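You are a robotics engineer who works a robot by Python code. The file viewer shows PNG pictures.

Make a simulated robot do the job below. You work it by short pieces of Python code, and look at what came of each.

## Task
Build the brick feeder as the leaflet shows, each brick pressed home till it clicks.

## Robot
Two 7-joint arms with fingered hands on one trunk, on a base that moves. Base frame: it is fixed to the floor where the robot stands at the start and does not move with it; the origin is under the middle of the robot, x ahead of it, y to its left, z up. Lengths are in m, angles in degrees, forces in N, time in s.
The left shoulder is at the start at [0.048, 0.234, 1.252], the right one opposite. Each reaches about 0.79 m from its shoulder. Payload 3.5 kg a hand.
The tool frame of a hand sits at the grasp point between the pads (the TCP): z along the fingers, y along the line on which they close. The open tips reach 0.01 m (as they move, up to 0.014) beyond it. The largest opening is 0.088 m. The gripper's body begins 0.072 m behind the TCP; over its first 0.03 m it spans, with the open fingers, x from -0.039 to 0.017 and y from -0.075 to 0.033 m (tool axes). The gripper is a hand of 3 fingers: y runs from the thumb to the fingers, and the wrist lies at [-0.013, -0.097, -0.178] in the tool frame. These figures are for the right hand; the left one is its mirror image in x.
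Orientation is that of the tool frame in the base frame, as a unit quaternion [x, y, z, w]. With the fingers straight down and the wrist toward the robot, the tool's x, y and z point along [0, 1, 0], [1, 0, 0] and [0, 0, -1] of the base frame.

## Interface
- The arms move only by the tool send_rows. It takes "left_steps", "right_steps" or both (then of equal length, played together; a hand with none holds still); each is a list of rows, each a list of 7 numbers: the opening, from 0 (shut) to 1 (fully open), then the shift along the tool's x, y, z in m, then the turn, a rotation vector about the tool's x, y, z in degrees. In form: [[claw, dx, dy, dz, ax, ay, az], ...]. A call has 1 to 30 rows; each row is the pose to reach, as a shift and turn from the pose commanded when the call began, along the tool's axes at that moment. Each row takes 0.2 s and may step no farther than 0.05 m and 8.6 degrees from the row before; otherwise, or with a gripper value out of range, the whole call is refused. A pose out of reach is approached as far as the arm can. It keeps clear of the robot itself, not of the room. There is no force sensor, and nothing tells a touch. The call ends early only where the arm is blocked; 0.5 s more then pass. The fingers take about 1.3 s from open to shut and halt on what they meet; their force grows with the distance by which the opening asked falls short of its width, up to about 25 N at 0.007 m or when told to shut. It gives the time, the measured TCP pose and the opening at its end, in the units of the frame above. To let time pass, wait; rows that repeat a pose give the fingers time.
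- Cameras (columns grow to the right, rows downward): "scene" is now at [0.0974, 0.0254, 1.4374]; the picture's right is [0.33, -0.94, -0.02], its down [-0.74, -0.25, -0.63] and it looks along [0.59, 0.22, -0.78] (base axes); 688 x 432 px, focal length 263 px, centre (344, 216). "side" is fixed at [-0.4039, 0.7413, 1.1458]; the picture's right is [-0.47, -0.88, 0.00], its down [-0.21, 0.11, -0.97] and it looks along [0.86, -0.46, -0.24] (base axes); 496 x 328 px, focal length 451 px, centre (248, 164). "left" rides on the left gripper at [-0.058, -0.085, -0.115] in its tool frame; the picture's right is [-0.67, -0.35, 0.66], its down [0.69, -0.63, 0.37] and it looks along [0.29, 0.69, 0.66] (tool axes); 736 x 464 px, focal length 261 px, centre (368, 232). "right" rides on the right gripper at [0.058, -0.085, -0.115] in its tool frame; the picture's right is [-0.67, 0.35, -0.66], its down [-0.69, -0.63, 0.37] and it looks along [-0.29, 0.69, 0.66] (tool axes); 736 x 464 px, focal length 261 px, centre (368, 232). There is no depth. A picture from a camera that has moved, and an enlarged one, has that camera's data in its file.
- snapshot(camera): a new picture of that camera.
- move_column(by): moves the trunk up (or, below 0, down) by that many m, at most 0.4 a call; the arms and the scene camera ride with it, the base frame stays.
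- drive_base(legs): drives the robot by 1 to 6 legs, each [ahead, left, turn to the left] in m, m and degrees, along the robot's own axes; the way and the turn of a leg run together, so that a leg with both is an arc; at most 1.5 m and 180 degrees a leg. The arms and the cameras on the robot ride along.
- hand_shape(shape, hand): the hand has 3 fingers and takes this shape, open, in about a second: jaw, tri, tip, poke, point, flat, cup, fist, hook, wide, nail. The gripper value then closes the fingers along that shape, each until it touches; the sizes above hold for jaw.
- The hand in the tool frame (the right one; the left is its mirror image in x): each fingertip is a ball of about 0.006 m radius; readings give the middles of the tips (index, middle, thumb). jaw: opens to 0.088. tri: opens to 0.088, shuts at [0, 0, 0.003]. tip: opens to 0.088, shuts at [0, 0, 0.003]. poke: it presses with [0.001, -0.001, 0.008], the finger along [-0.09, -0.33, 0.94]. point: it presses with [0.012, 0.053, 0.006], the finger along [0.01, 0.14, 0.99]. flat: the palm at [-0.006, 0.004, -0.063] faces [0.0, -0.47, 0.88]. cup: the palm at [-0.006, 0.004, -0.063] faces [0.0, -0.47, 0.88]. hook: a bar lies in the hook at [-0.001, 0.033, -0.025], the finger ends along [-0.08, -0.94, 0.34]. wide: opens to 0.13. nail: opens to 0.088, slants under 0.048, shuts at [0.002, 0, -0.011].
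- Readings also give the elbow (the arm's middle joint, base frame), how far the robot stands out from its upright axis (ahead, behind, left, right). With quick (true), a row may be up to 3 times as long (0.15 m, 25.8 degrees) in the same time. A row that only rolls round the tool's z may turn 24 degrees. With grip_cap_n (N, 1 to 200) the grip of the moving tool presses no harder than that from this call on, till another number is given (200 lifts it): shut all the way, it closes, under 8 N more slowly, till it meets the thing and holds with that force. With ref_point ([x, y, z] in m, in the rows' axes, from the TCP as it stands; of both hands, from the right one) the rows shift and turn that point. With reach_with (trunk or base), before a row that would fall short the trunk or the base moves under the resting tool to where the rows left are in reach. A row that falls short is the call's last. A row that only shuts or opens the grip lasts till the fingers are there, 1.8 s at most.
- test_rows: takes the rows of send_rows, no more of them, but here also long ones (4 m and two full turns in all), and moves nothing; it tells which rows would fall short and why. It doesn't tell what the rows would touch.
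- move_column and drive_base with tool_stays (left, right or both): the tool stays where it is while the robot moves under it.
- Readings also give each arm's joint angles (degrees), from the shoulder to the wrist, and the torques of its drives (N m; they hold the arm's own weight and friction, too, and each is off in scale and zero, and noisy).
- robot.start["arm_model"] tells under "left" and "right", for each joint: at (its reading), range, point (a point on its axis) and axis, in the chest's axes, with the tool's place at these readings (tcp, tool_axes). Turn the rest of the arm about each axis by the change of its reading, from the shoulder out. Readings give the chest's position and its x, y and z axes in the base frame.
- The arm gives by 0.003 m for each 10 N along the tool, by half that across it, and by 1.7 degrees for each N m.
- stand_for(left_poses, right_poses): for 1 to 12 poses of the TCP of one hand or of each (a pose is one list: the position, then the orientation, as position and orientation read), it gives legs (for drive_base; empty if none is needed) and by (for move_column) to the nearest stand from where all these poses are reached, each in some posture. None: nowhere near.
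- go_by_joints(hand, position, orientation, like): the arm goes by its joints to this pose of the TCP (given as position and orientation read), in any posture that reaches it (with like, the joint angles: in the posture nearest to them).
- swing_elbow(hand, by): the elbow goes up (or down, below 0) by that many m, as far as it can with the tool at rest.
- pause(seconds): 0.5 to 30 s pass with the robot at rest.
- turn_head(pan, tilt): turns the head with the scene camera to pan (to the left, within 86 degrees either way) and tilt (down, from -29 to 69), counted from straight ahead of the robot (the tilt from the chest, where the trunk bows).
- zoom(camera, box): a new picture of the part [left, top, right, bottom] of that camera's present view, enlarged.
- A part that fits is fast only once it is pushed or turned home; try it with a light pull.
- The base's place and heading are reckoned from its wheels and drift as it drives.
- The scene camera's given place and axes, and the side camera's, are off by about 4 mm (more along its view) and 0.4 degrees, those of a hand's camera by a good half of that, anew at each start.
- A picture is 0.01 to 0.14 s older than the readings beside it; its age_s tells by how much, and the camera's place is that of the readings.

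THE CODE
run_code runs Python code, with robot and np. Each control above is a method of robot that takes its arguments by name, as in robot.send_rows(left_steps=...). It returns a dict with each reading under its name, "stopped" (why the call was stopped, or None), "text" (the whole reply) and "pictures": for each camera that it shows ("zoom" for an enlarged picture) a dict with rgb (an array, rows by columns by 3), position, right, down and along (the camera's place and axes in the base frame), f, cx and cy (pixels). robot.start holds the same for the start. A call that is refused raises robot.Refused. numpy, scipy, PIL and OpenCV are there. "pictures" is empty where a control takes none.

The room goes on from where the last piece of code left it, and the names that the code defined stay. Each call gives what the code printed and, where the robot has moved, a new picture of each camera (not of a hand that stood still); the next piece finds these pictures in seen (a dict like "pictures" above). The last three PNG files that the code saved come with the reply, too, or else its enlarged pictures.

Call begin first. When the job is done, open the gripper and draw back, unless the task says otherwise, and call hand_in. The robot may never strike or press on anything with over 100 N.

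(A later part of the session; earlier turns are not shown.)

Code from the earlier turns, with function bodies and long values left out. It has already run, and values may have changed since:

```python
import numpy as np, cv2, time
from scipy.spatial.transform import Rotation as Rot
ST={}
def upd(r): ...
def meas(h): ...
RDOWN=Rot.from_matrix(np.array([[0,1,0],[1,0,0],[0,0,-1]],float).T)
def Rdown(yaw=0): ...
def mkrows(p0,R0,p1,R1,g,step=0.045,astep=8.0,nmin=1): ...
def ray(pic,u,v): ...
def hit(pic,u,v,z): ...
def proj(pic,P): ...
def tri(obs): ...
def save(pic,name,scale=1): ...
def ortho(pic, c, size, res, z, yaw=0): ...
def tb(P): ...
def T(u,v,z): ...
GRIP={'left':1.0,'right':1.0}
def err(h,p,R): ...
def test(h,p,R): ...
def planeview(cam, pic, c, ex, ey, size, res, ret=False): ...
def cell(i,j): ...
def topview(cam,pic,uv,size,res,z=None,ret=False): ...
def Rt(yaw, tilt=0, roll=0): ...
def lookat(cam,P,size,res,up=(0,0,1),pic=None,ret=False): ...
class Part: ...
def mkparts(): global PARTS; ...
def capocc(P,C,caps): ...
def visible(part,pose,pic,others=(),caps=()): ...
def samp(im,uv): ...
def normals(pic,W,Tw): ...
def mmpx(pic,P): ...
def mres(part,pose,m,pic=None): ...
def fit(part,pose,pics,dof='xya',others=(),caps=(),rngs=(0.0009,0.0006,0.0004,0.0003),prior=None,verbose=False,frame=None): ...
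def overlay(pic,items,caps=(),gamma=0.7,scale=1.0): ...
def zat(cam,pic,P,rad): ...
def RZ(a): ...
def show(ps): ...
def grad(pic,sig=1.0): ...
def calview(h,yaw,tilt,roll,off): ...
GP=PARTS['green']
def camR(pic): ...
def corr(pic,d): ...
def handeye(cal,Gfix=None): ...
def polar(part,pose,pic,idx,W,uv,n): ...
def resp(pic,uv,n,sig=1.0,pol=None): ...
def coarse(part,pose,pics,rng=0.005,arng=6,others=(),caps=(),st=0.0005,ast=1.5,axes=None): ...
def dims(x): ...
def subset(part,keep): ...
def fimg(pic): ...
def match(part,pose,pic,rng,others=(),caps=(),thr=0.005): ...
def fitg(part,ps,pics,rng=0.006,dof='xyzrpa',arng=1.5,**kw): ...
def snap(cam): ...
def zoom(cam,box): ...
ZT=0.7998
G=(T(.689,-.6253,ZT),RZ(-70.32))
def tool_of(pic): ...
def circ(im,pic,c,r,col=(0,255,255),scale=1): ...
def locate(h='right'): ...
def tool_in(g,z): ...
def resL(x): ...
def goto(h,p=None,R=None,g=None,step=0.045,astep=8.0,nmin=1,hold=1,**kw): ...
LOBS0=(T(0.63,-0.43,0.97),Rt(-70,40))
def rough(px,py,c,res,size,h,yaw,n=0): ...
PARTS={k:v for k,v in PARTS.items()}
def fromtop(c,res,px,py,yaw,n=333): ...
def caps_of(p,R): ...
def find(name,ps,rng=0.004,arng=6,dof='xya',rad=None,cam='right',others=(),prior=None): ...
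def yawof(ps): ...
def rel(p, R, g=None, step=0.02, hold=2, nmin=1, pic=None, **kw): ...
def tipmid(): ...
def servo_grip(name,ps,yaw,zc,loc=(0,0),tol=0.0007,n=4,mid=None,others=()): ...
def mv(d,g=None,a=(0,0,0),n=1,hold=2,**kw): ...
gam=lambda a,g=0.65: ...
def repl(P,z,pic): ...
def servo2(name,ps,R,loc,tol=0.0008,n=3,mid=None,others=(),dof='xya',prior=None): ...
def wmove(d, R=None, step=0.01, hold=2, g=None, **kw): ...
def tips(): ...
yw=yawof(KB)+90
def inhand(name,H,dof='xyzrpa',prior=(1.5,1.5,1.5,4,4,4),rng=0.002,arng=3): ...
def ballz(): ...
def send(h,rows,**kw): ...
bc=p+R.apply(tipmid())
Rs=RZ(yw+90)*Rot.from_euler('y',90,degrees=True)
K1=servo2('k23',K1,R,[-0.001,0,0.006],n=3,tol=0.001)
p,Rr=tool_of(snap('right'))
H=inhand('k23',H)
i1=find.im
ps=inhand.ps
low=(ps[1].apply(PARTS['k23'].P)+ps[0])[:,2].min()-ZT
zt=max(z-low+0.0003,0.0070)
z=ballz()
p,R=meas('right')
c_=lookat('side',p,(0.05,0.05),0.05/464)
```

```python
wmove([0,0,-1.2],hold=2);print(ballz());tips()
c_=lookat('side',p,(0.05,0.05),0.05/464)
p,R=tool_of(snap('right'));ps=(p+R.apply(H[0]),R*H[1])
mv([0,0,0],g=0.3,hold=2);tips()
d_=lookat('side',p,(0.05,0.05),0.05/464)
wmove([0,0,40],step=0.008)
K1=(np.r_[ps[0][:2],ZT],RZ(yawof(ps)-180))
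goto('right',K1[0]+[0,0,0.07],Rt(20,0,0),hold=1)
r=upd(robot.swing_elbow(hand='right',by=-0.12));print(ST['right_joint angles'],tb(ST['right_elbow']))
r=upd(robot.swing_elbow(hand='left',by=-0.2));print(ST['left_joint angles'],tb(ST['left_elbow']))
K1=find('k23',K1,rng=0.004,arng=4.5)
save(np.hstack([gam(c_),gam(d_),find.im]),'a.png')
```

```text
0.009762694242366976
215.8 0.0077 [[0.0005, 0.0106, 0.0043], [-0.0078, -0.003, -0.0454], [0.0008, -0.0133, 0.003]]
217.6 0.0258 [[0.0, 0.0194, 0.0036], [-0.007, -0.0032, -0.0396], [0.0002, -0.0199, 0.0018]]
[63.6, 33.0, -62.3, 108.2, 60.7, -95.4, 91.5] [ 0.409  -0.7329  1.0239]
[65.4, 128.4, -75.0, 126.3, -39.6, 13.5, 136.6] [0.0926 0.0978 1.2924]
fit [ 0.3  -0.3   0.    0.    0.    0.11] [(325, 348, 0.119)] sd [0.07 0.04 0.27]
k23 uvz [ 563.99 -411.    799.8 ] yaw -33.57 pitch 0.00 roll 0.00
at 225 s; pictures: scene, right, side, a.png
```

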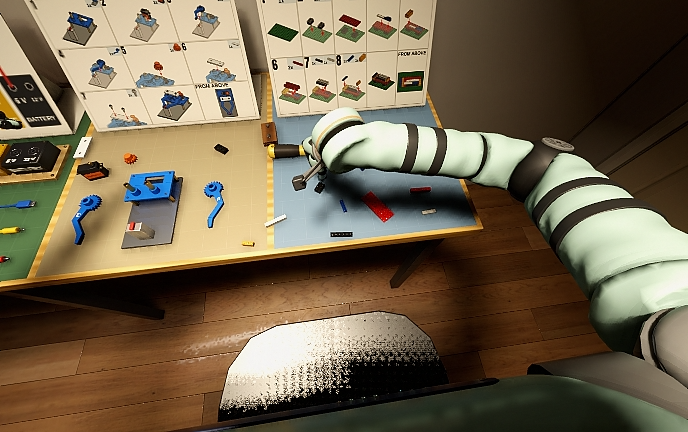

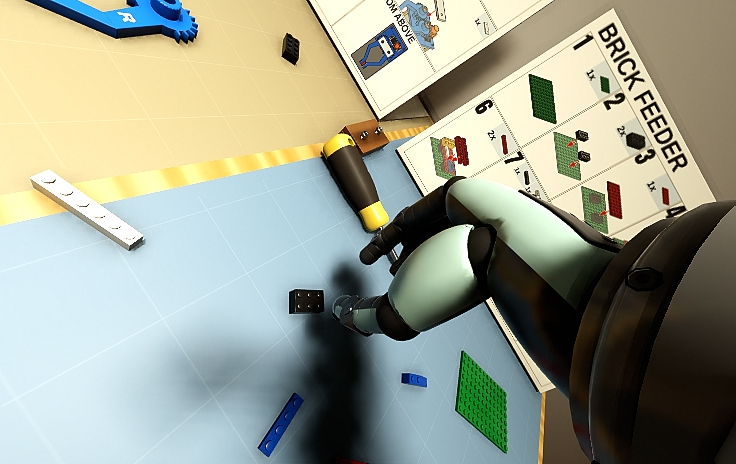

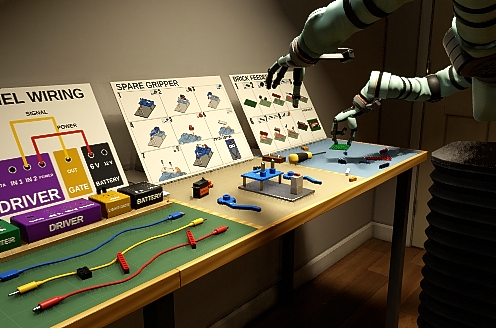

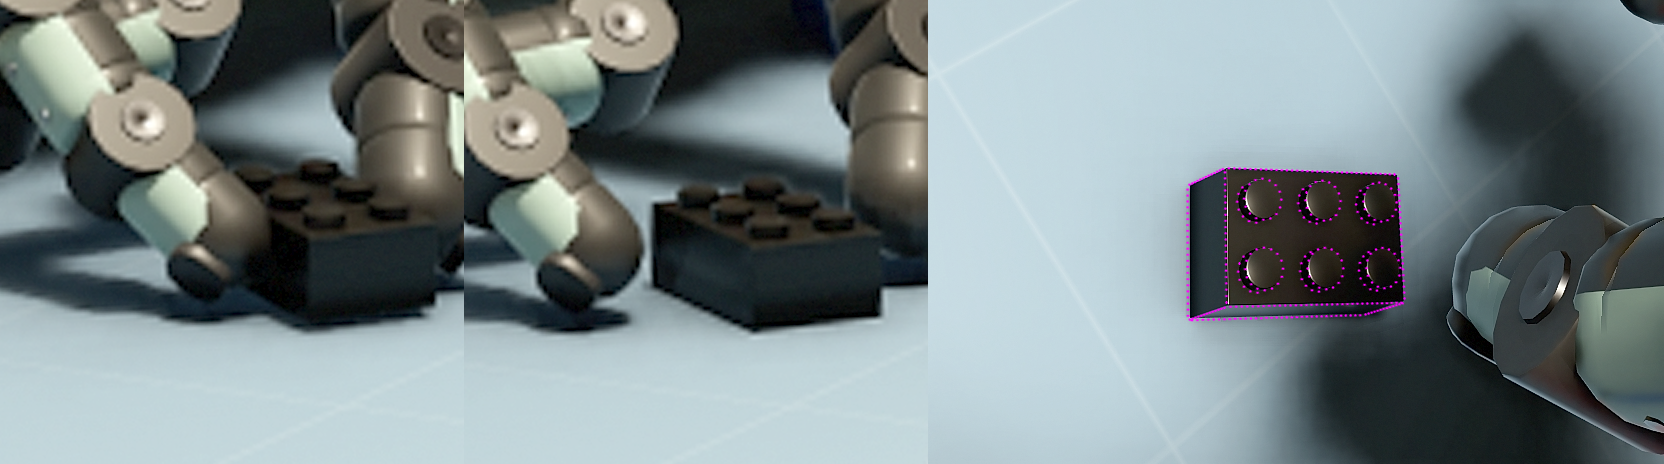

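```python
def pick(name,ps,dyaw,zc,g,loc=(0,0),cap=3,lift=True,others=(),mid=None):
    q=PARTS[name];Rf=lambda ps:Rt(yawof(ps)+dyaw)
    goto('right',ps[0]+ps[1].apply([loc[0],loc[1],0.05]),Rf(ps),g,hold=1)
    goto('right',ps[0]+ps[1].apply([loc[0],loc[1],q.h+0.018]),Rf(ps),g,hold=3,step=0.015)
    ps=servo2(name,ps,Rf,[loc[0],loc[1],q.h+0.012],n=1,tol=0.0006,others=others,mid=mid)
    ps=servo2(name,ps,Rf,[loc[0],loc[1],zc],n=2,tol=0.0011,others=others,mid=mid)
    return ps
def grab(name,ps,cap=3,lift=8):
    mv([0,0,0],g=0.0,hold=1,grip_cap_n=cap);tips()
    p,Rr=tool_of(snap('right'));H=(Rr.inv().apply(ps[0]-p),Rr.inv()*ps[1]);print('expected in hand',H[0]*1000)
    wmove([0,0,lift],step=0.003);tips()
    return inhand(name,H,prior=(.7,.7,.7,4,4,4))
print(test('right',K1[0]+[0,0,0.01],Rt(yawof(K1)))[:100])
K1=pick('k23',K1,0,0.007,0.39);i1=find.im;print(ST['right_joint angles'])
H=grab('k23',K1)
save(np.hstack([i1,find.im]),'a.png')
```

```text
every row is in reach
right fingertips at the last pose, as now bent (base frame): [[0.698, -0.173, 
fit [-0.34  0.14  0.    0.    0.   -0.28] [(184, 305, 0.119)] sd [0.06 0.05 0.35]
k23 uvz [ 565.02 -410.73  799.8 ] yaw -33.85 pitch 0.00 roll 0.00
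to go [ 1.98 -0.86  2.66] [0.09 0.08 0.61]
fit [-0.2   0.4   0.    0.    0.   -0.78] [(161, 302, 0.111)] sd [0.06 0.05 0.38]
k23 uvz [ 563.81 -409.7   799.8 ] yaw -33.88 pitch 0.00 roll 0.00
to go [-0.32  0.59 -0.12] [-0.22 -0.33 -0.32]
fit [ 0.17  0.21  0.    0.    0.   -0.77] [(165, 302, 0.129)] sd [0.06 0.05 0.38]
k23 uvz [ 563.79 -409.68  799.8 ] yaw -33.90 pitch 0.00 roll 0.00
to go [-0.39  0.62 14.48] [-0.22 -0.33 -0.3 ]
fit [-0.18  0.3   0.    0.    0.    0.16] [(253, 327, 0.113)] sd [0.05 0.04 0.3 ]
k23 uvz [ 564.9  -410.45  799.8 ] yaw -33.74 pitch 0.00 roll 0.00
to go [-0.05 -0.14  1.46] [ 0.17  0.27 -0.5 ]
fit [-0.46  0.33  0.    0.    0.    0.17] [(217, 308, 0.074)] sd [0.06 0.05 0.37]
k23 uvz [ 564.47 -410.57  799.8 ] yaw -33.58 pitch 0.00 roll 0.00
to go [-1.    0.6   0.05] [ 0.21 -0.06  0.27]
[58.5, 13.7, -61.3, 90.2, 67.3, -138.8, 155.3]
231.3 0.0156 [[-0.0012, 0.0169, 0.004], [-0.0071, -0.0024, -0.0388], [0.0002, -0.0158, 0.0039]]
expected in hand [-1.238  -1.2949 12.2824]
232.4 0.0149 [[-0.0004, 0.0158, 0.0046], [-0.0072, -0.0025, -0.044], [0.0002, -0.0158, 0.0039]]
fit [-0.07 -0.36  0.11 -0.72 -0.63  0.83] [(130, 232, 0.098)] sd [0.25 0.22 0.31 0.52 1.03 0.4 ]
in hand [-0.3014  0.3441 11.6548] 0.0149 uvz [ 564.42 -410.06  805.11] yaw -34.29 pitch -0.24 roll -0.62
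at 232 s; pictures: scene, right, side, a.png
```

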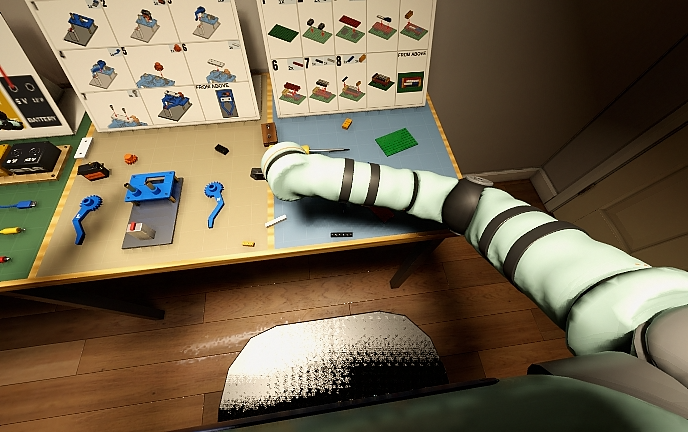

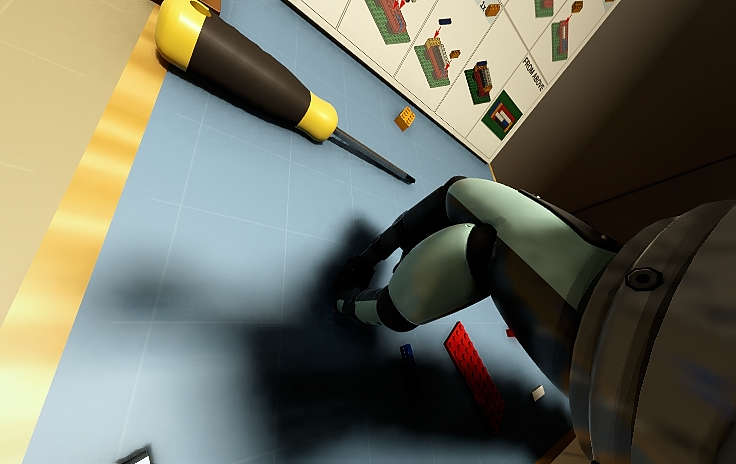

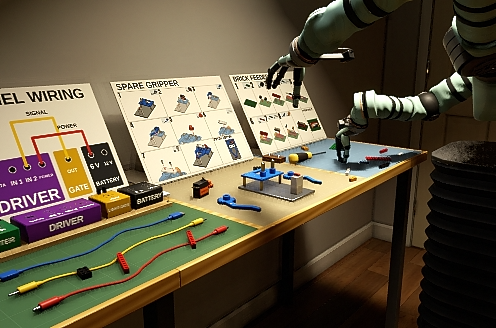

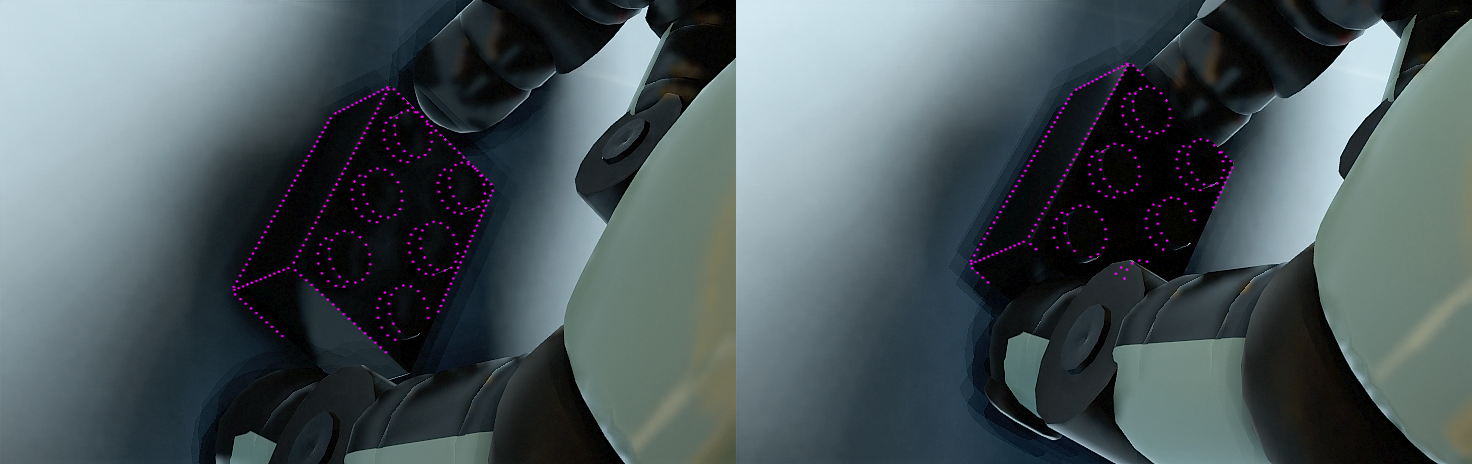

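```python
wmove([0,0,25],step=0.01)
def at(x,y,z,yaw=0,g=None):
    g=g or G;return (g[0]+g[1].apply(np.array([x,y,z])*0.001),g[1]*Rot.from_euler('z',yaw,degrees=True))
def tool_for(ps,H):
    R=ps[1]*H[1].inv();return ps[0]-R.apply(H[0]),R
TG=at(24,4,3.2,90)
p,R=tool_for(TG,H);print(show((p,R*RDOWN.inv())))
goto('right',p+[0,0,0.035],R,step=0.02,astep=5);tips()
goto('right',p+[0,0,0.010],R,step=0.01,hold=2);tips();print(ST['right_joint angles'],tb(ST['right_elbow']))
print(test('left',*LOBS0)[:300])
```

```text
uvz [ 700.53 -646.5   814.66] yaw 20.74 pitch 0.30 roll 0.71
237.0 0.0149 [[-0.0004, 0.0158, 0.0046], [-0.0072, -0.0025, -0.044], [0.0002, -0.0158, 0.0039]]
238.1 0.0149 [[-0.0004, 0.0158, 0.0046], [-0.0072, -0.0025, -0.044], [0.0002, -0.0158, 0.0039]]
[56.9, 52.7, -53.5, 78.5, 75.8, -55.3, 32.8] [ 0.3657 -0.8266  1.0484]
left hand would fall short: row 8, 9, 10, 11 (row 8: joint 1, 2 at its end (1 is at the shoulder); short by 0.022 m and 2.0 degrees; another posture of the arm reaches the last pose; with reach_with the robot looks for a place from which the rows are in reach)
left fingertips at the last pose, as no
at 238 s; pictures: scene, right, side
```

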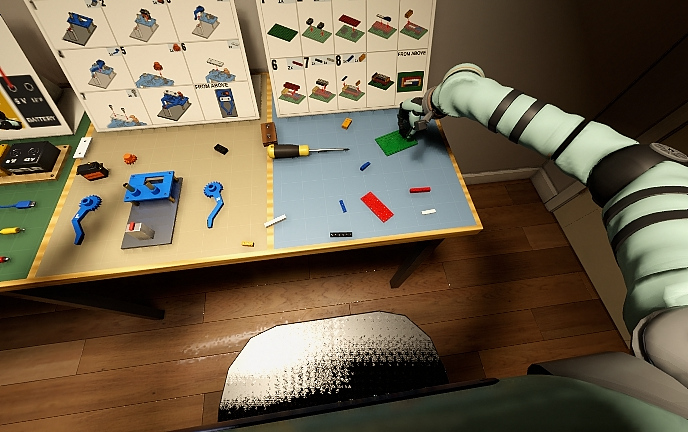

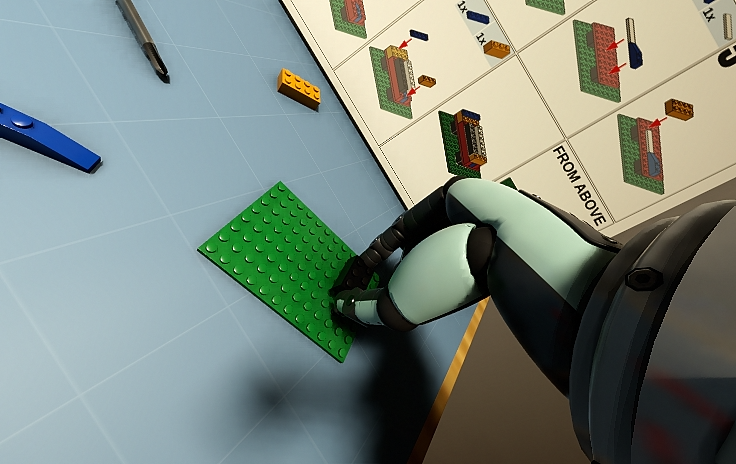

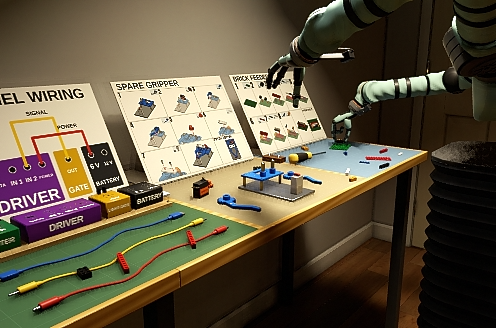

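```python
LMID=(T(0.56,-0.10,1.07),Rt(-45,35))
r=upd(robot.go_by_joints(hand='left',position=list(map(float,LMID[0])),orientation=list(map(float,LMID[1].as_quat())),like=[60,55,-85,105,35,10,35]));print(r['stopped'],ST['left_joint angles'],tb(ST['left_elbow']))
print(test('left',*LOBS0)[:200])
goto('left',*LOBS0);print(ST['left_joint angles'],tb(ST['left_elbow']))
LOBS=(T(0.66,-0.48,0.90),Rt(-70,38))
print(test('left',*LOBS)[:200])
```

```text
None [61.6, 110.4, -64.7, 117.6, 2.8, 24.2, 80.7] [0.1727 0.1169 1.2417]
every row is in reach
left fingertips at the last pose, as now bent (base frame): [[0.768, -0.193, 1.001], [0.78, -0.185, 1.0], [0.721, -0.133, 0.938]]
[77.4, 49.7, -77.7, 93.5, -13.2, 11.0, 86.9] [ 0.4116 -0.0202  1.1122]
every row is in reach
left fingertips at the last pose, as now bent (base frame): [[0.816, -0.231, 0.928], [0.827, -0.222, 0.928], [0.767, -0.169, 0.868]]
at 243 s; pictures: scene, left, side
```

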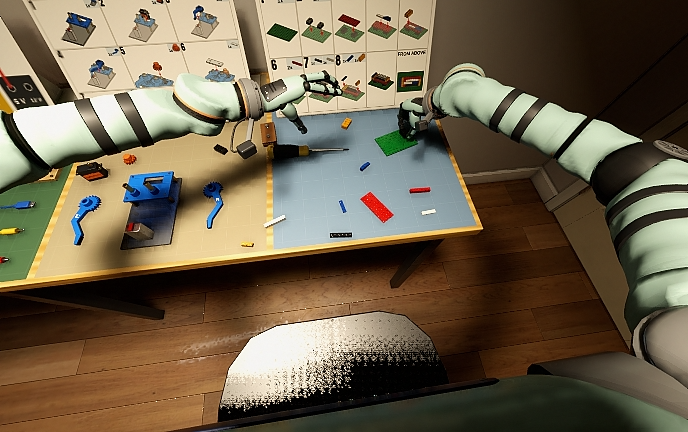

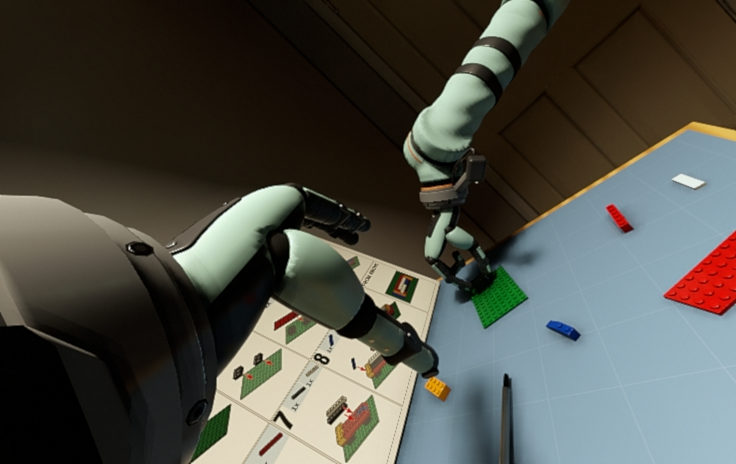

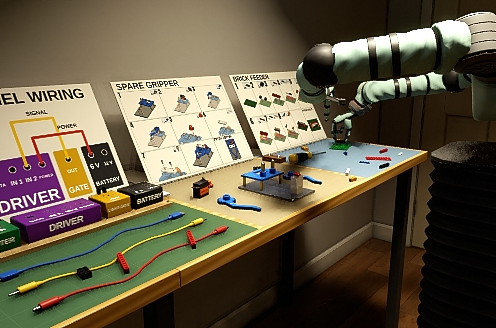

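```python
LOBS=(T(0.68,-0.50,0.88),Rt(-70,38))
goto('left',*LOBS0,g=0.05,hold=0)
goto('left',*LOBS,step=0.02,hold=3);print(ST['left_joint angles'],tb(ST['left_elbow']))
BUILT=[]   # (name, x,y,z,yaw) in the base plate's frame
HPOLY=np.array([(386,292),(395,260),(423,223),(443,183),(460,174),(736,174),(736,464),(568,464),(568,385),(490,308),(420,343),(383,338)],np.float32)
def caps_of(p,R):
    t=np.array(ST['right_fingertips']);o=[]
    fing=[0,1] if ST['right_shape'] in('jaw','tri') else [0]
    if ST['right_shape']=='nail':
        a=t[0];b=a+[0,0.013,-0.001];c=b+[0,0.014,-0.016];o+=[(a,b,0.0072),(b,c,0.008)]
        a=t[2];b=a+[0,-0.018,-0.006];c=b+[0,-0.002,-0.03];o+=[(a,b,0.0072),(b,c,0.0085)]
    elif ST['right_shape'] in('jaw','tri','tip'):
        for k in fing:
            a=t[k];b=a+[0,0.007,-0.009];c=a+[0,0.013,-0.028];o+=[(a,b,0.0066),(b,c,0.0075),(c,c+[0,0,-0.03],0.008),(a+[0,0.005,0.004],a+[0,0.005,0.004],0.004)]
        a=t[2];b=a+[0,-0.010,-0.015];c=a+[0,-0.014,-0.04];o+=[(a,b,0.0068),(b,c,0.0085),(a+[0,-0.005,0.004],a+[0,-0.005,0.004],0.004)]
    else:
        o+=[(a,a+[0,0.006,-0.02],0.008) for a in t]
    o+=[(np.array([0.0,-0.03,-0.048]),np.array([0,-0.015,-0.07]),0.017),(np.array([0.0,0.01,-0.06]),np.array([-0.01,-0.04,-0.11]),0.022),(np.array([-0.01,-0.04,-0.11]),np.array([-0.013,-0.097,-0.178]),0.04)]
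    return [(p+R.apply(a),p+R.apply(b),r) for a,b,r in o]
def regto(pic,g):
    # re-express a picture's camera so that the base plate (seen at g) sits at G
    Rr=G[1]*g[1].inv();q=dict(pic);q['position']=G[0]+Rr.apply(np.array(pic['position'])-g[0])
    for k in('right','down','along'): q[k]=Rr.apply(pic[k])
    return q
def samecam(z,ref):
    q=dict(z)
    for k in('position','right','down','along'): q[k]=ref[k]
    return q
def built(g=None): return [(PARTS[n],at(x,y,z,a,g)) for n,x,y,z,a in BUILT]
GE=subset(GP,(GP.P[:,2]>0.003))
def regcam(cam,held=None,dof='xyzrpa',rng=0.003,verbose=False):
    pic=snap(cam);z=zat(cam,pic,G[0],0.058)
    p,R=tool_of(z if cam=='right' else snap('right'));caps=caps_of(p,R);oth=built()+([held(p,R)] if held else [])
    g=fitg(GE,G,[z],rng=rng,arng=0.75,dof=dof,others=oth,caps=caps,prior=(30,30,30,.25,.25,3) if len(dof)==6 else None,verbose=verbose)
    zr=regto(z,g);regcam.g=g
    return zr,samecam(pic,zr),g
def stereo(name,H,cams=('right','left'),dof='xyzrpa',prior=(3,3,3,4,4,4),rng=0.0015,free=None,verbose=True):
    q=PARTS[name];held=(lambda p,R:(q,(p+R.apply(H[0]),R*H[1]))) if free is None else (lambda p,R:(q,free))
    Z=[regcam(c,held,verbose=verbose) for c in cams]
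    p,R=tool_of(Z[0][0]);ps=held(p,R)[1];caps=caps_of(p,R)
    zs=[samecam(zat(c,z[1],ps[0]+ps[1].apply([0,0,q.h/2]),np.hypot(q.a,q.b)+0.006),z[0]) for c,z in zip(cams,Z)]
    oth=[(GP,G)]+built()
    if rng:
        d=ps[0]-zs[0]['position'];d/=np.linalg.norm(d);a=np.cross(d,[0,0,1]);a/=np.linalg.norm(a)
        ps=coarse(q,ps,zs[:1],rng=rng,arng=1.5,caps=caps,others=oth,st=0.0003,axes=[a,np.cross(d,a)])
        if len(zs)>1:
            ps=coarse(q,ps,zs[1:],rng=0.003,arng=0,caps=caps,others=oth,st=0.0003,axes=[d,d*0])
    ps=fit(q,ps,zs,dof,others=oth,caps=caps,rngs=(0.0009,0.0006,0.0005,0.0004,0.0003),prior=prior,verbose=verbose,frame=G[1])
    stereo.Z=Z;stereo.zs=zs;stereo.ps=ps;stereo.tool=(p,R);stereo.caps=caps;stereo.items=[(q,ps)]+oth
    return (R.inv().apply(ps[0]-p),R.inv()*ps[1])
def dev(ps,TG):
    return G[1].inv().apply(ps[0]-TG[0])*1000,G[1].inv().apply((ps[1]*TG[1].inv()).as_rotvec(degrees=True))
def views(ov=True,gamma=0.6,plate=False):
    zs=[z[0] for z in stereo.Z] if plate else stereo.zs
    return np.hstack([overlay(z,stereo.items if ov else [],stereo.caps,gamma) for z in zs])
H=stereo('k23',H);print(H[0]*1000,dev(stereo.ps,TG))
save(np.vstack([views(plate=True),views()]),'a.png')
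```

```text
[74.3, 25.6, -76.9, 61.1, -17.2, 21.4, 77.1] [ 0.4306 -0.1335  1.0544]
fit [ 0.24  0.65 -1.23  0.08 -0.06 -0.12] [(1462, 1493, 0.081)] sd [0.07 0.08 0.16 0.12 0.14 0.08]
fit [-1.96  1.48  1.04 -0.05 -0.06 -0.04] [(1507, 1573, 0.12)] sd [0.18 0.18 0.11 0.08 0.1  0.06]
fit [ 0.06 -0.17 -0.1  -0.77 -0.31  0.63] [(246, 260, 0.101), (205, 258, 0.126)] sd [0.06 0.09 0.08 0.34 0.38 0.22]
[-0.2501  0.0127 11.5282] (array([ 0.1507, -0.129 ,  8.665 ]), array([-1.1462, -0.1011,  0.8194]))
at 246 s; pictures: scene, left, side, a.png
```

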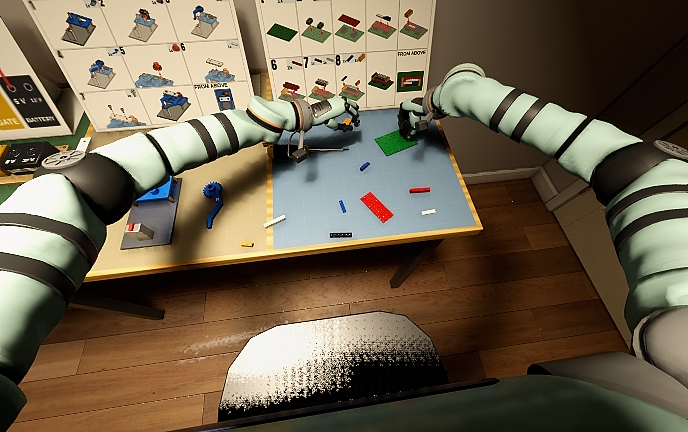

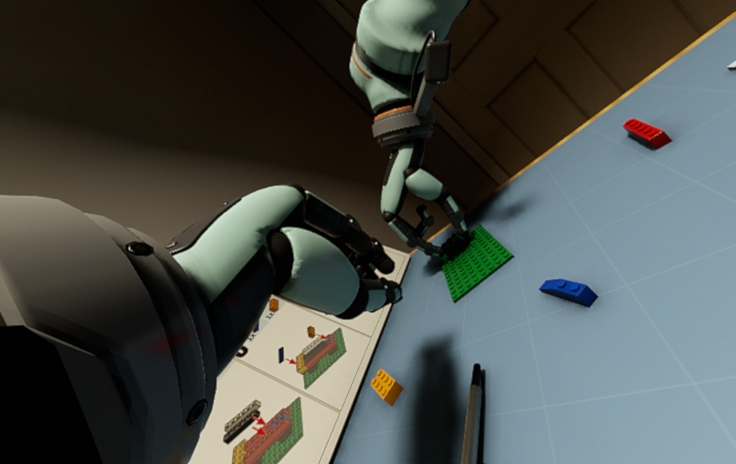

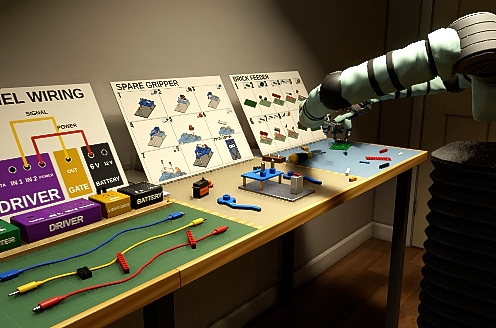

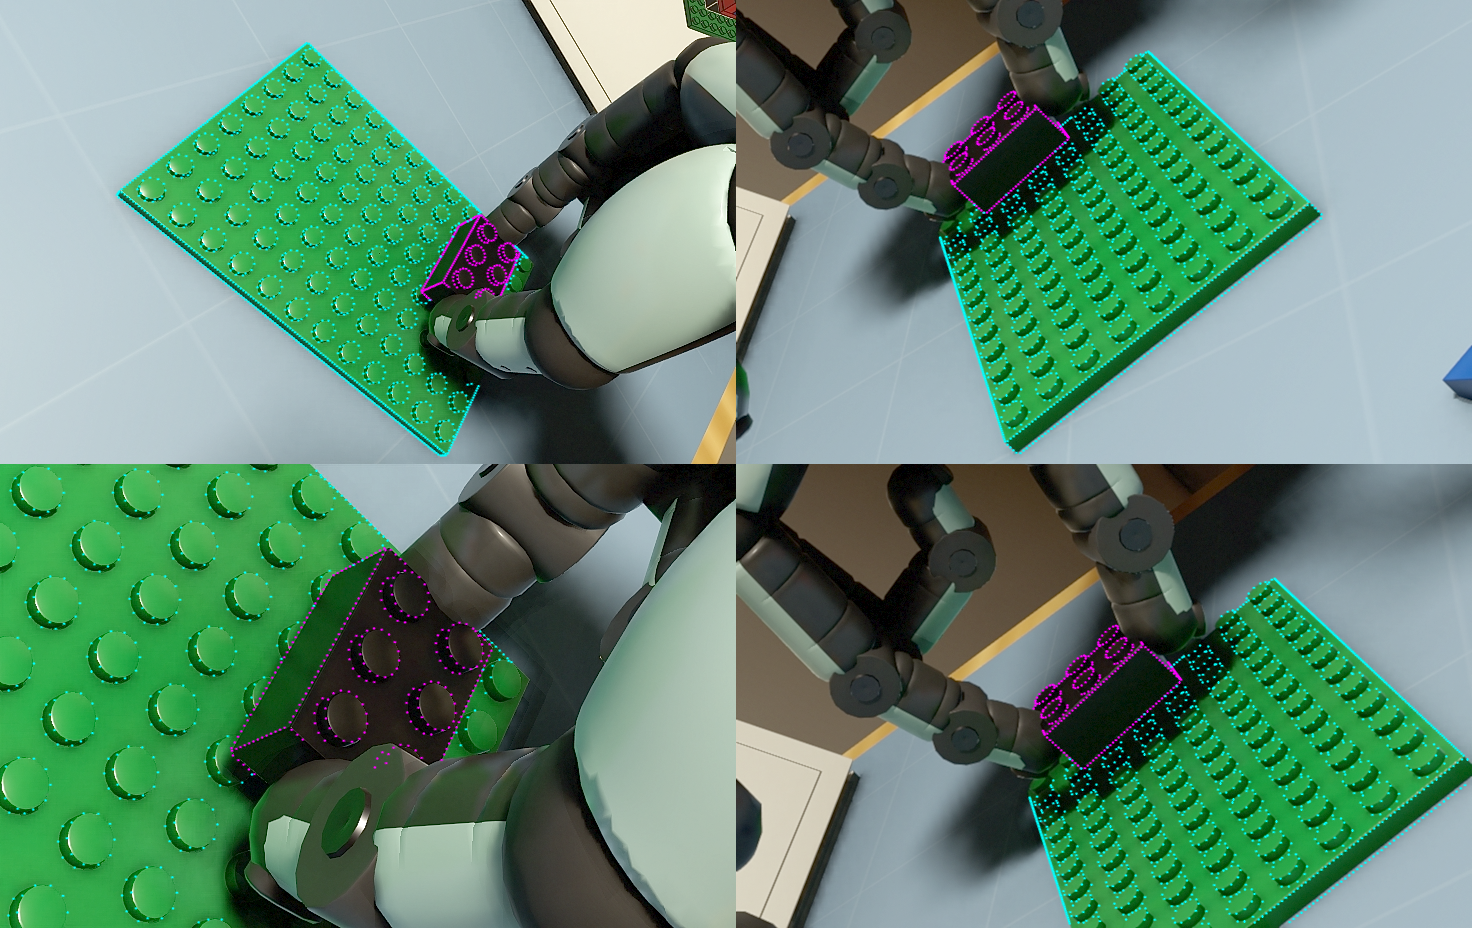

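```python
def report(TG):
    d,a=dev(stereo.ps,TG);print('dev',np.round(d,2),'rot',np.round(a,2),'| hand',np.round(stereo.tool[1].inv().apply(stereo.ps[0]-stereo.tool[0])*1000,2));return d,a
def step_to(TG,dz,gain=1.0,rot=True,step=0.003,hold=3,off=(0,0)):
    p,R=stereo.tool;ps=stereo.ps;Hh=(R.inv().apply(ps[0]-p),R.inv()*ps[1])
    p1,R1=tool_for((TG[0]+G[1].apply([off[0]*.001,off[1]*.001,dz*0.001]),TG[1] if rot else ps[1]),Hh)
    rows=mkrows(p,R,p+(p1-p)*gain,R1,GRIP['right'],step,3.0);return send('right',rows+[rows[-1]]*hold)
def servo_place(name,H,TG,dz,tol=0.35,ztol=0.6,n=5,atol=0.7,**kw):
    for i in range(n+1):
        d,a=report(TG)
        if (np.hypot(*d[:2])<tol and abs(d[2]-dz)<ztol and abs(a[2])<atol) or i==n: break
        step_to(TG,dz,gain=1.0 if i==0 else 0.8,rot=np.linalg.norm(a)>0.6)
        H=stereo(name,H,verbose=False,rng=0.0006,**kw)
    return H
H=servo_place('k23',H,TG,3.0)
save(np.vstack([views(),views(False)]),'a.png')
```

```text
dev [ 0.15 -0.13  8.67] rot [-1.15 -0.1   0.82] | hand [-0.25  0.01 11.53]
dev [-0.51  0.3   3.21] rot [ 0.22 -0.03  0.02] | hand [-0.25  0.04 11.53]
dev [-0.9   0.85  3.21] rot [0.24 0.22 0.02] | hand [-0.27  0.08 11.58]
dev [ 0.07 -0.09  3.42] rot [ 0.16  0.41 -0.08] | hand [-0.26  0.06 11.63]
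at 249 s; pictures: scene, right, side, a.png
```

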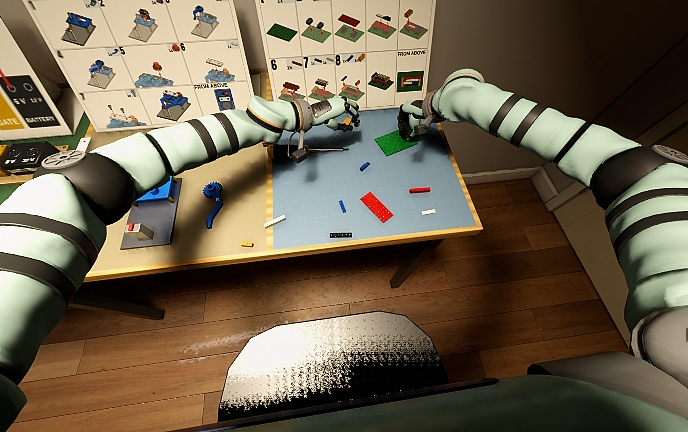

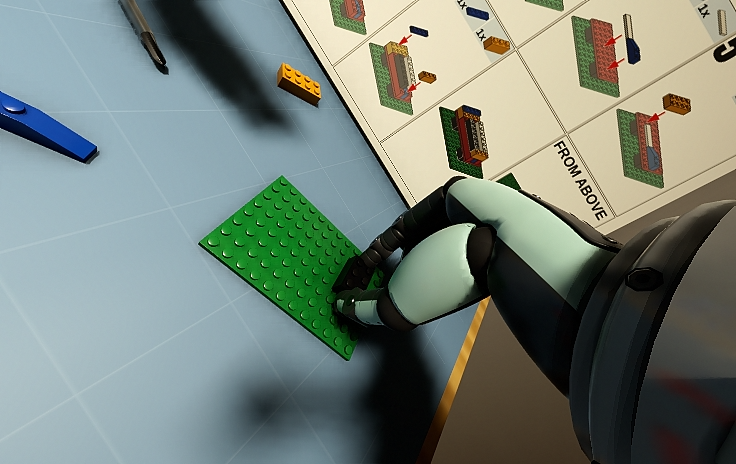

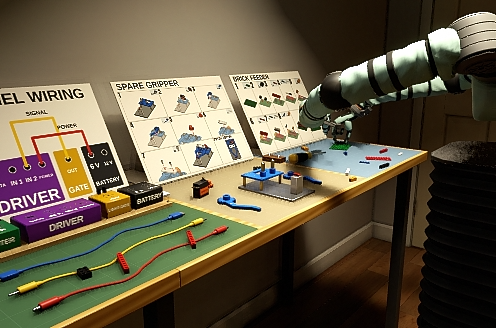

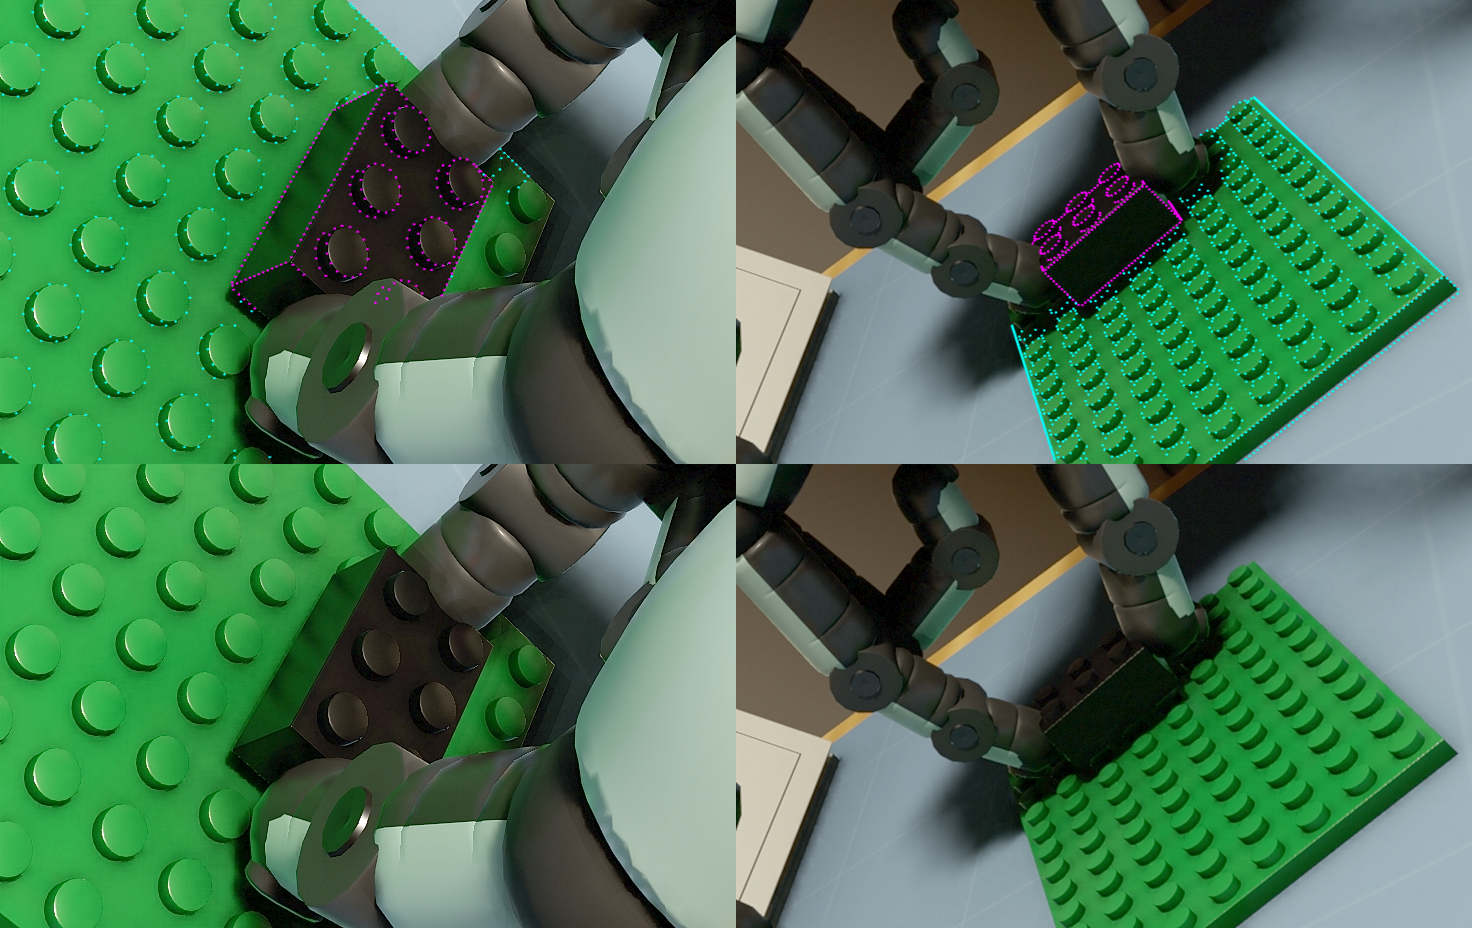

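```python
for i in range(5):
    d,a=dev(stereo.ps,TG)
    step_to(TG,d[2]-1.0,rot=False,gain=0.9);H=stereo('k23',H,verbose=False,rng=0.0006);d,a=report(TG);tips()
    print('   tool z',round((stereo.tool[0][2]-ZT)*1000,2),'plate',show(stereo.Z[1][2]))
    if np.hypot(*d[:2])>0.9: break
save(np.vstack([views(),views(False)]),'a.png')
```

```text
dev [-0.13  0.37  2.48] rot [0.34 0.21 0.14] | hand [-0.27  0.1  11.57]
250.1 0.0149 [[-0.0004, 0.0158, 0.0046], [-0.0072, -0.0025, -0.044], [0.0002, -0.0158, 0.0039]]
   tool z 17.26 plate uvz [ 689.75 -624.85  800.94] yaw -70.36 pitch -0.08 roll 0.01
dev [ 0.13 -0.59  1.61] rot [ 0.15  0.36 -0.1 ] | hand [-0.25  0.01 11.57]
251.0 0.0149 [[-0.0004, 0.0158, 0.0046], [-0.0072, -0.0025, -0.044], [0.0002, -0.0158, 0.0039]]
   tool z 16.37 plate uvz [ 689.71 -624.93  800.96] yaw -70.38 pitch -0.08 roll 0.02
dev [0.03 0.07 1.3 ] rot [ 0.05  0.3  -0.26] | hand [-0.28 -0.01 11.3 ]
251.9 0.0149 [[-0.0004, 0.0158, 0.0046], [-0.0072, -0.0025, -0.044], [0.0002, -0.0158, 0.0039]]
   tool z 15.81 plate uvz [ 689.3  -624.97  800.93] yaw -70.15 pitch -0.08 roll 0.02
dev [0.   0.03 1.34] rot [ 0.   -0.2  -0.16] | hand [-0.38 -0.28 10.95]
252.8 0.0145 [[-0.0004, 0.0158, 0.0046], [-0.0072, -0.0025, -0.044], [-0.0005, -0.017, 0.0034]]
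   tool z 15.49 plate uvz [ 689.4  -624.94  800.86] yaw -70.15 pitch -0.08 roll 0.02
dev [0.02 0.03 1.28] rot [-0.08  0.03 -0.25] | hand [-0.41 -0.28 11.04]
253.7 0.0145 [[-0.0004, 0.0158, 0.0046], [-0.0072, -0.0025, -0.044], [-0.0005, -0.017, 0.0034]]
   tool z 15.52 plate uvz [ 689.39 -624.95  800.88] yaw -70.15 pitch -0.08 roll 0.02
at 254 s; pictures: scene, side, a.png
```

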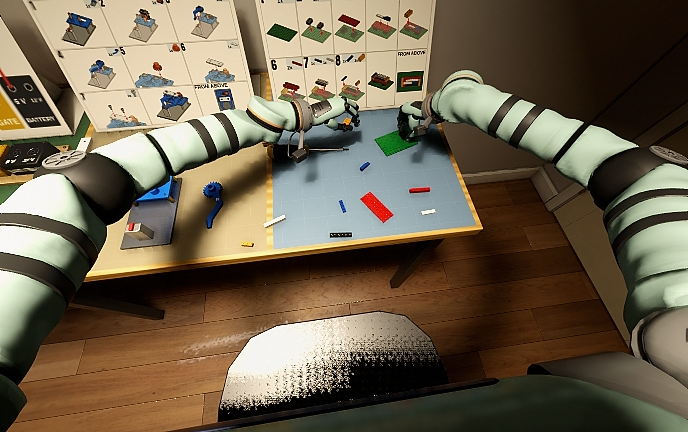

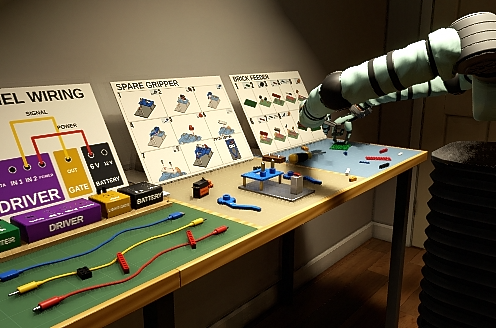

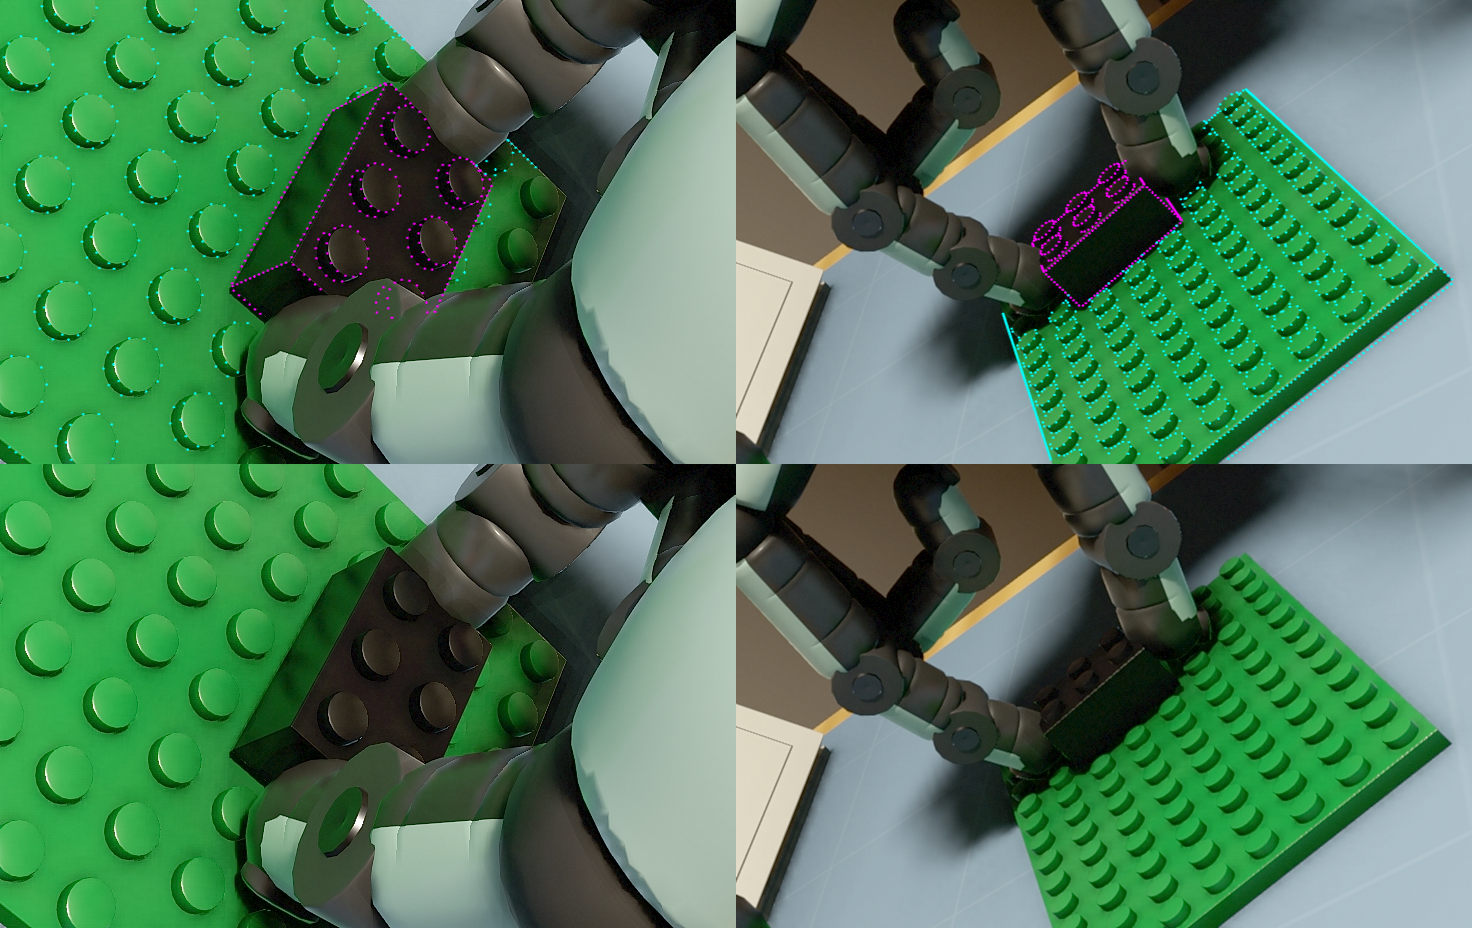

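```python
for i in range(3):
    mv([0,0,1.2],hold=3);H=stereo('k23',H,verbose=False,rng=0.0006);d,a=report(TG);tips()
    print('   tool z',round((stereo.tool[0][2]-ZT)*1000,2),'plate',show(stereo.Z[1][2]),ST['right_joint torques'])
    if d[2]<0.3 or abs(d[:2]).max()>0.5: break
save(np.vstack([views(False)]),'a.png')
```

```text
dev [-0.    0.02  1.35] rot [-0.03 -0.27 -0.16] | hand [-0.3  -0.34 10.88]
254.6 0.0145 [[-0.0004, 0.0158, 0.0046], [-0.0072, -0.0025, -0.044], [-0.0005, -0.017, 0.0034]]
   tool z 15.44 plate uvz [ 688.82 -625.6   800.38] yaw -70.11 pitch -0.08 roll -0.00 [10.72, 5.38, 3.77, 0.21, -0.1, -0.09, 0.05]
dev [0.02 0.05 1.33] rot [-0.05 -0.25 -0.18] | hand [-0.32 -0.39 10.87]
255.5 0.0146 [[-0.0004, 0.0158, 0.0046], [-0.0072, -0.0025, -0.044], [-0.0005, -0.017, 0.0034]]
   tool z 15.4 plate uvz [ 688.79 -625.6   800.41] yaw -70.11 pitch -0.08 roll -0.00 [9.77, 5.2, 3.01, 0.16, -0.13, -0.2, 0.01]
dev [0.01 0.01 1.29] rot [ 0.11  0.04 -0.25] | hand [-0.34 -0.74 10.7 ]
256.4 0.0149 [[0.0001, 0.0154, 0.0045], [-0.0072, -0.0025, -0.044], [-0.0005, -0.017, 0.0034]]
   tool z 15.21 plate uvz [ 688.78 -625.62  800.35] yaw -70.11 pitch -0.09 roll -0.00 [8.13, 4.93, 2.41, 0.11, -0.08, -0.33, -0.01]
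at 256 s; pictures: scene, side, a.png
```

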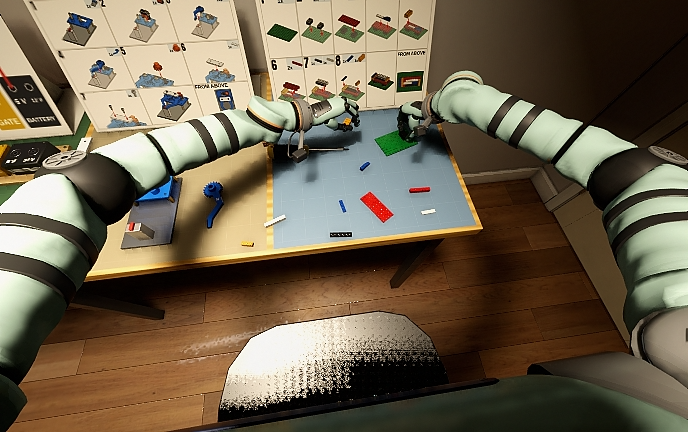

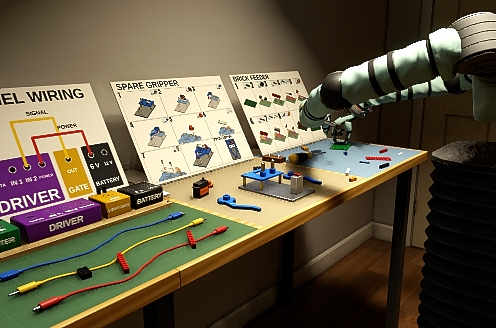

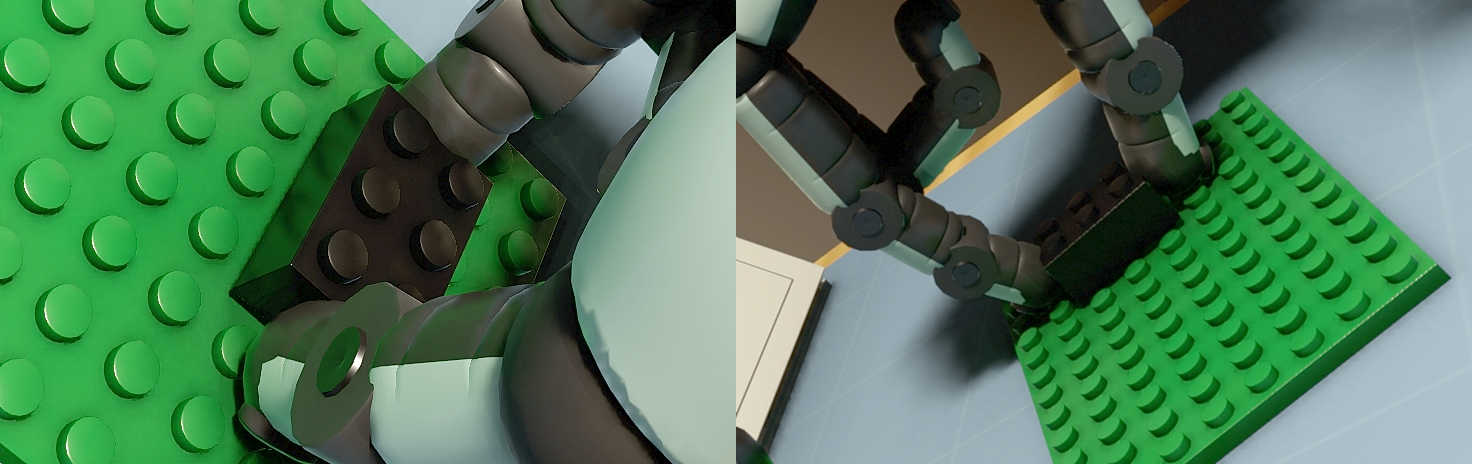

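```python
mv([0,0,-4.5],n=3,hold=3);H=stereo('k23',H,verbose=False,rng=0.0006);d,a=report(TG);print(ST['right_joint torques'])
mv([0,0,0],g=0.39,hold=2);tips()
mv([0,0,-30],n=5,hold=1)
upd(robot.hand_shape(shape='poke',hand='right'));GRIP['right']=1.0;tips()
mv([0,0,0],hold=2,grip_cap_n=200);tips()
stereo('k23',None,free=at(24,4,4.5,90),verbose=False,rng=0.0006);d,a=report(TG)
p,R=stereo.tool
b=lookat('left',p+[0,0,0.0],(0.11,0.0695),0.11/736)
save(np.vstack([views(),np.hstack([gam(b)[:464,:736],overlay(stereo.Z[0][0],[],gamma=0.6)[:b.shape[0]]])]),'a.png')
```

```text
dev [0.05 0.05 1.26] rot [-0.01  0.09 -0.27] | hand [-0.16 -0.43 11.1 ]
[11.97, 6.01, 4.98, 0.47, -0.2, 0.02, 0.01]
259.3 0.0357 [[0.0, 0.0222, 0.0028], [-0.0069, -0.0028, -0.0397], [0.0, -0.0252, 0.0022]]
262.5 0.0001 [[0.0004, 0.0041, 0.0041], [-0.0078, -0.0037, -0.0339], [0.0092, 0.0023, -0.0325]]
263.2 0.0001 [[0.0018, -0.0006, 0.0026], [-0.0079, -0.0026, -0.0388], [0.0052, -0.002, -0.0356]]
dev [ 0.   -0.19  1.52] rot [-0.12  0.05 -0.39] | hand [-1.37 -6.   40.56]
at 263 s; pictures: scene, right, side, a.png
```

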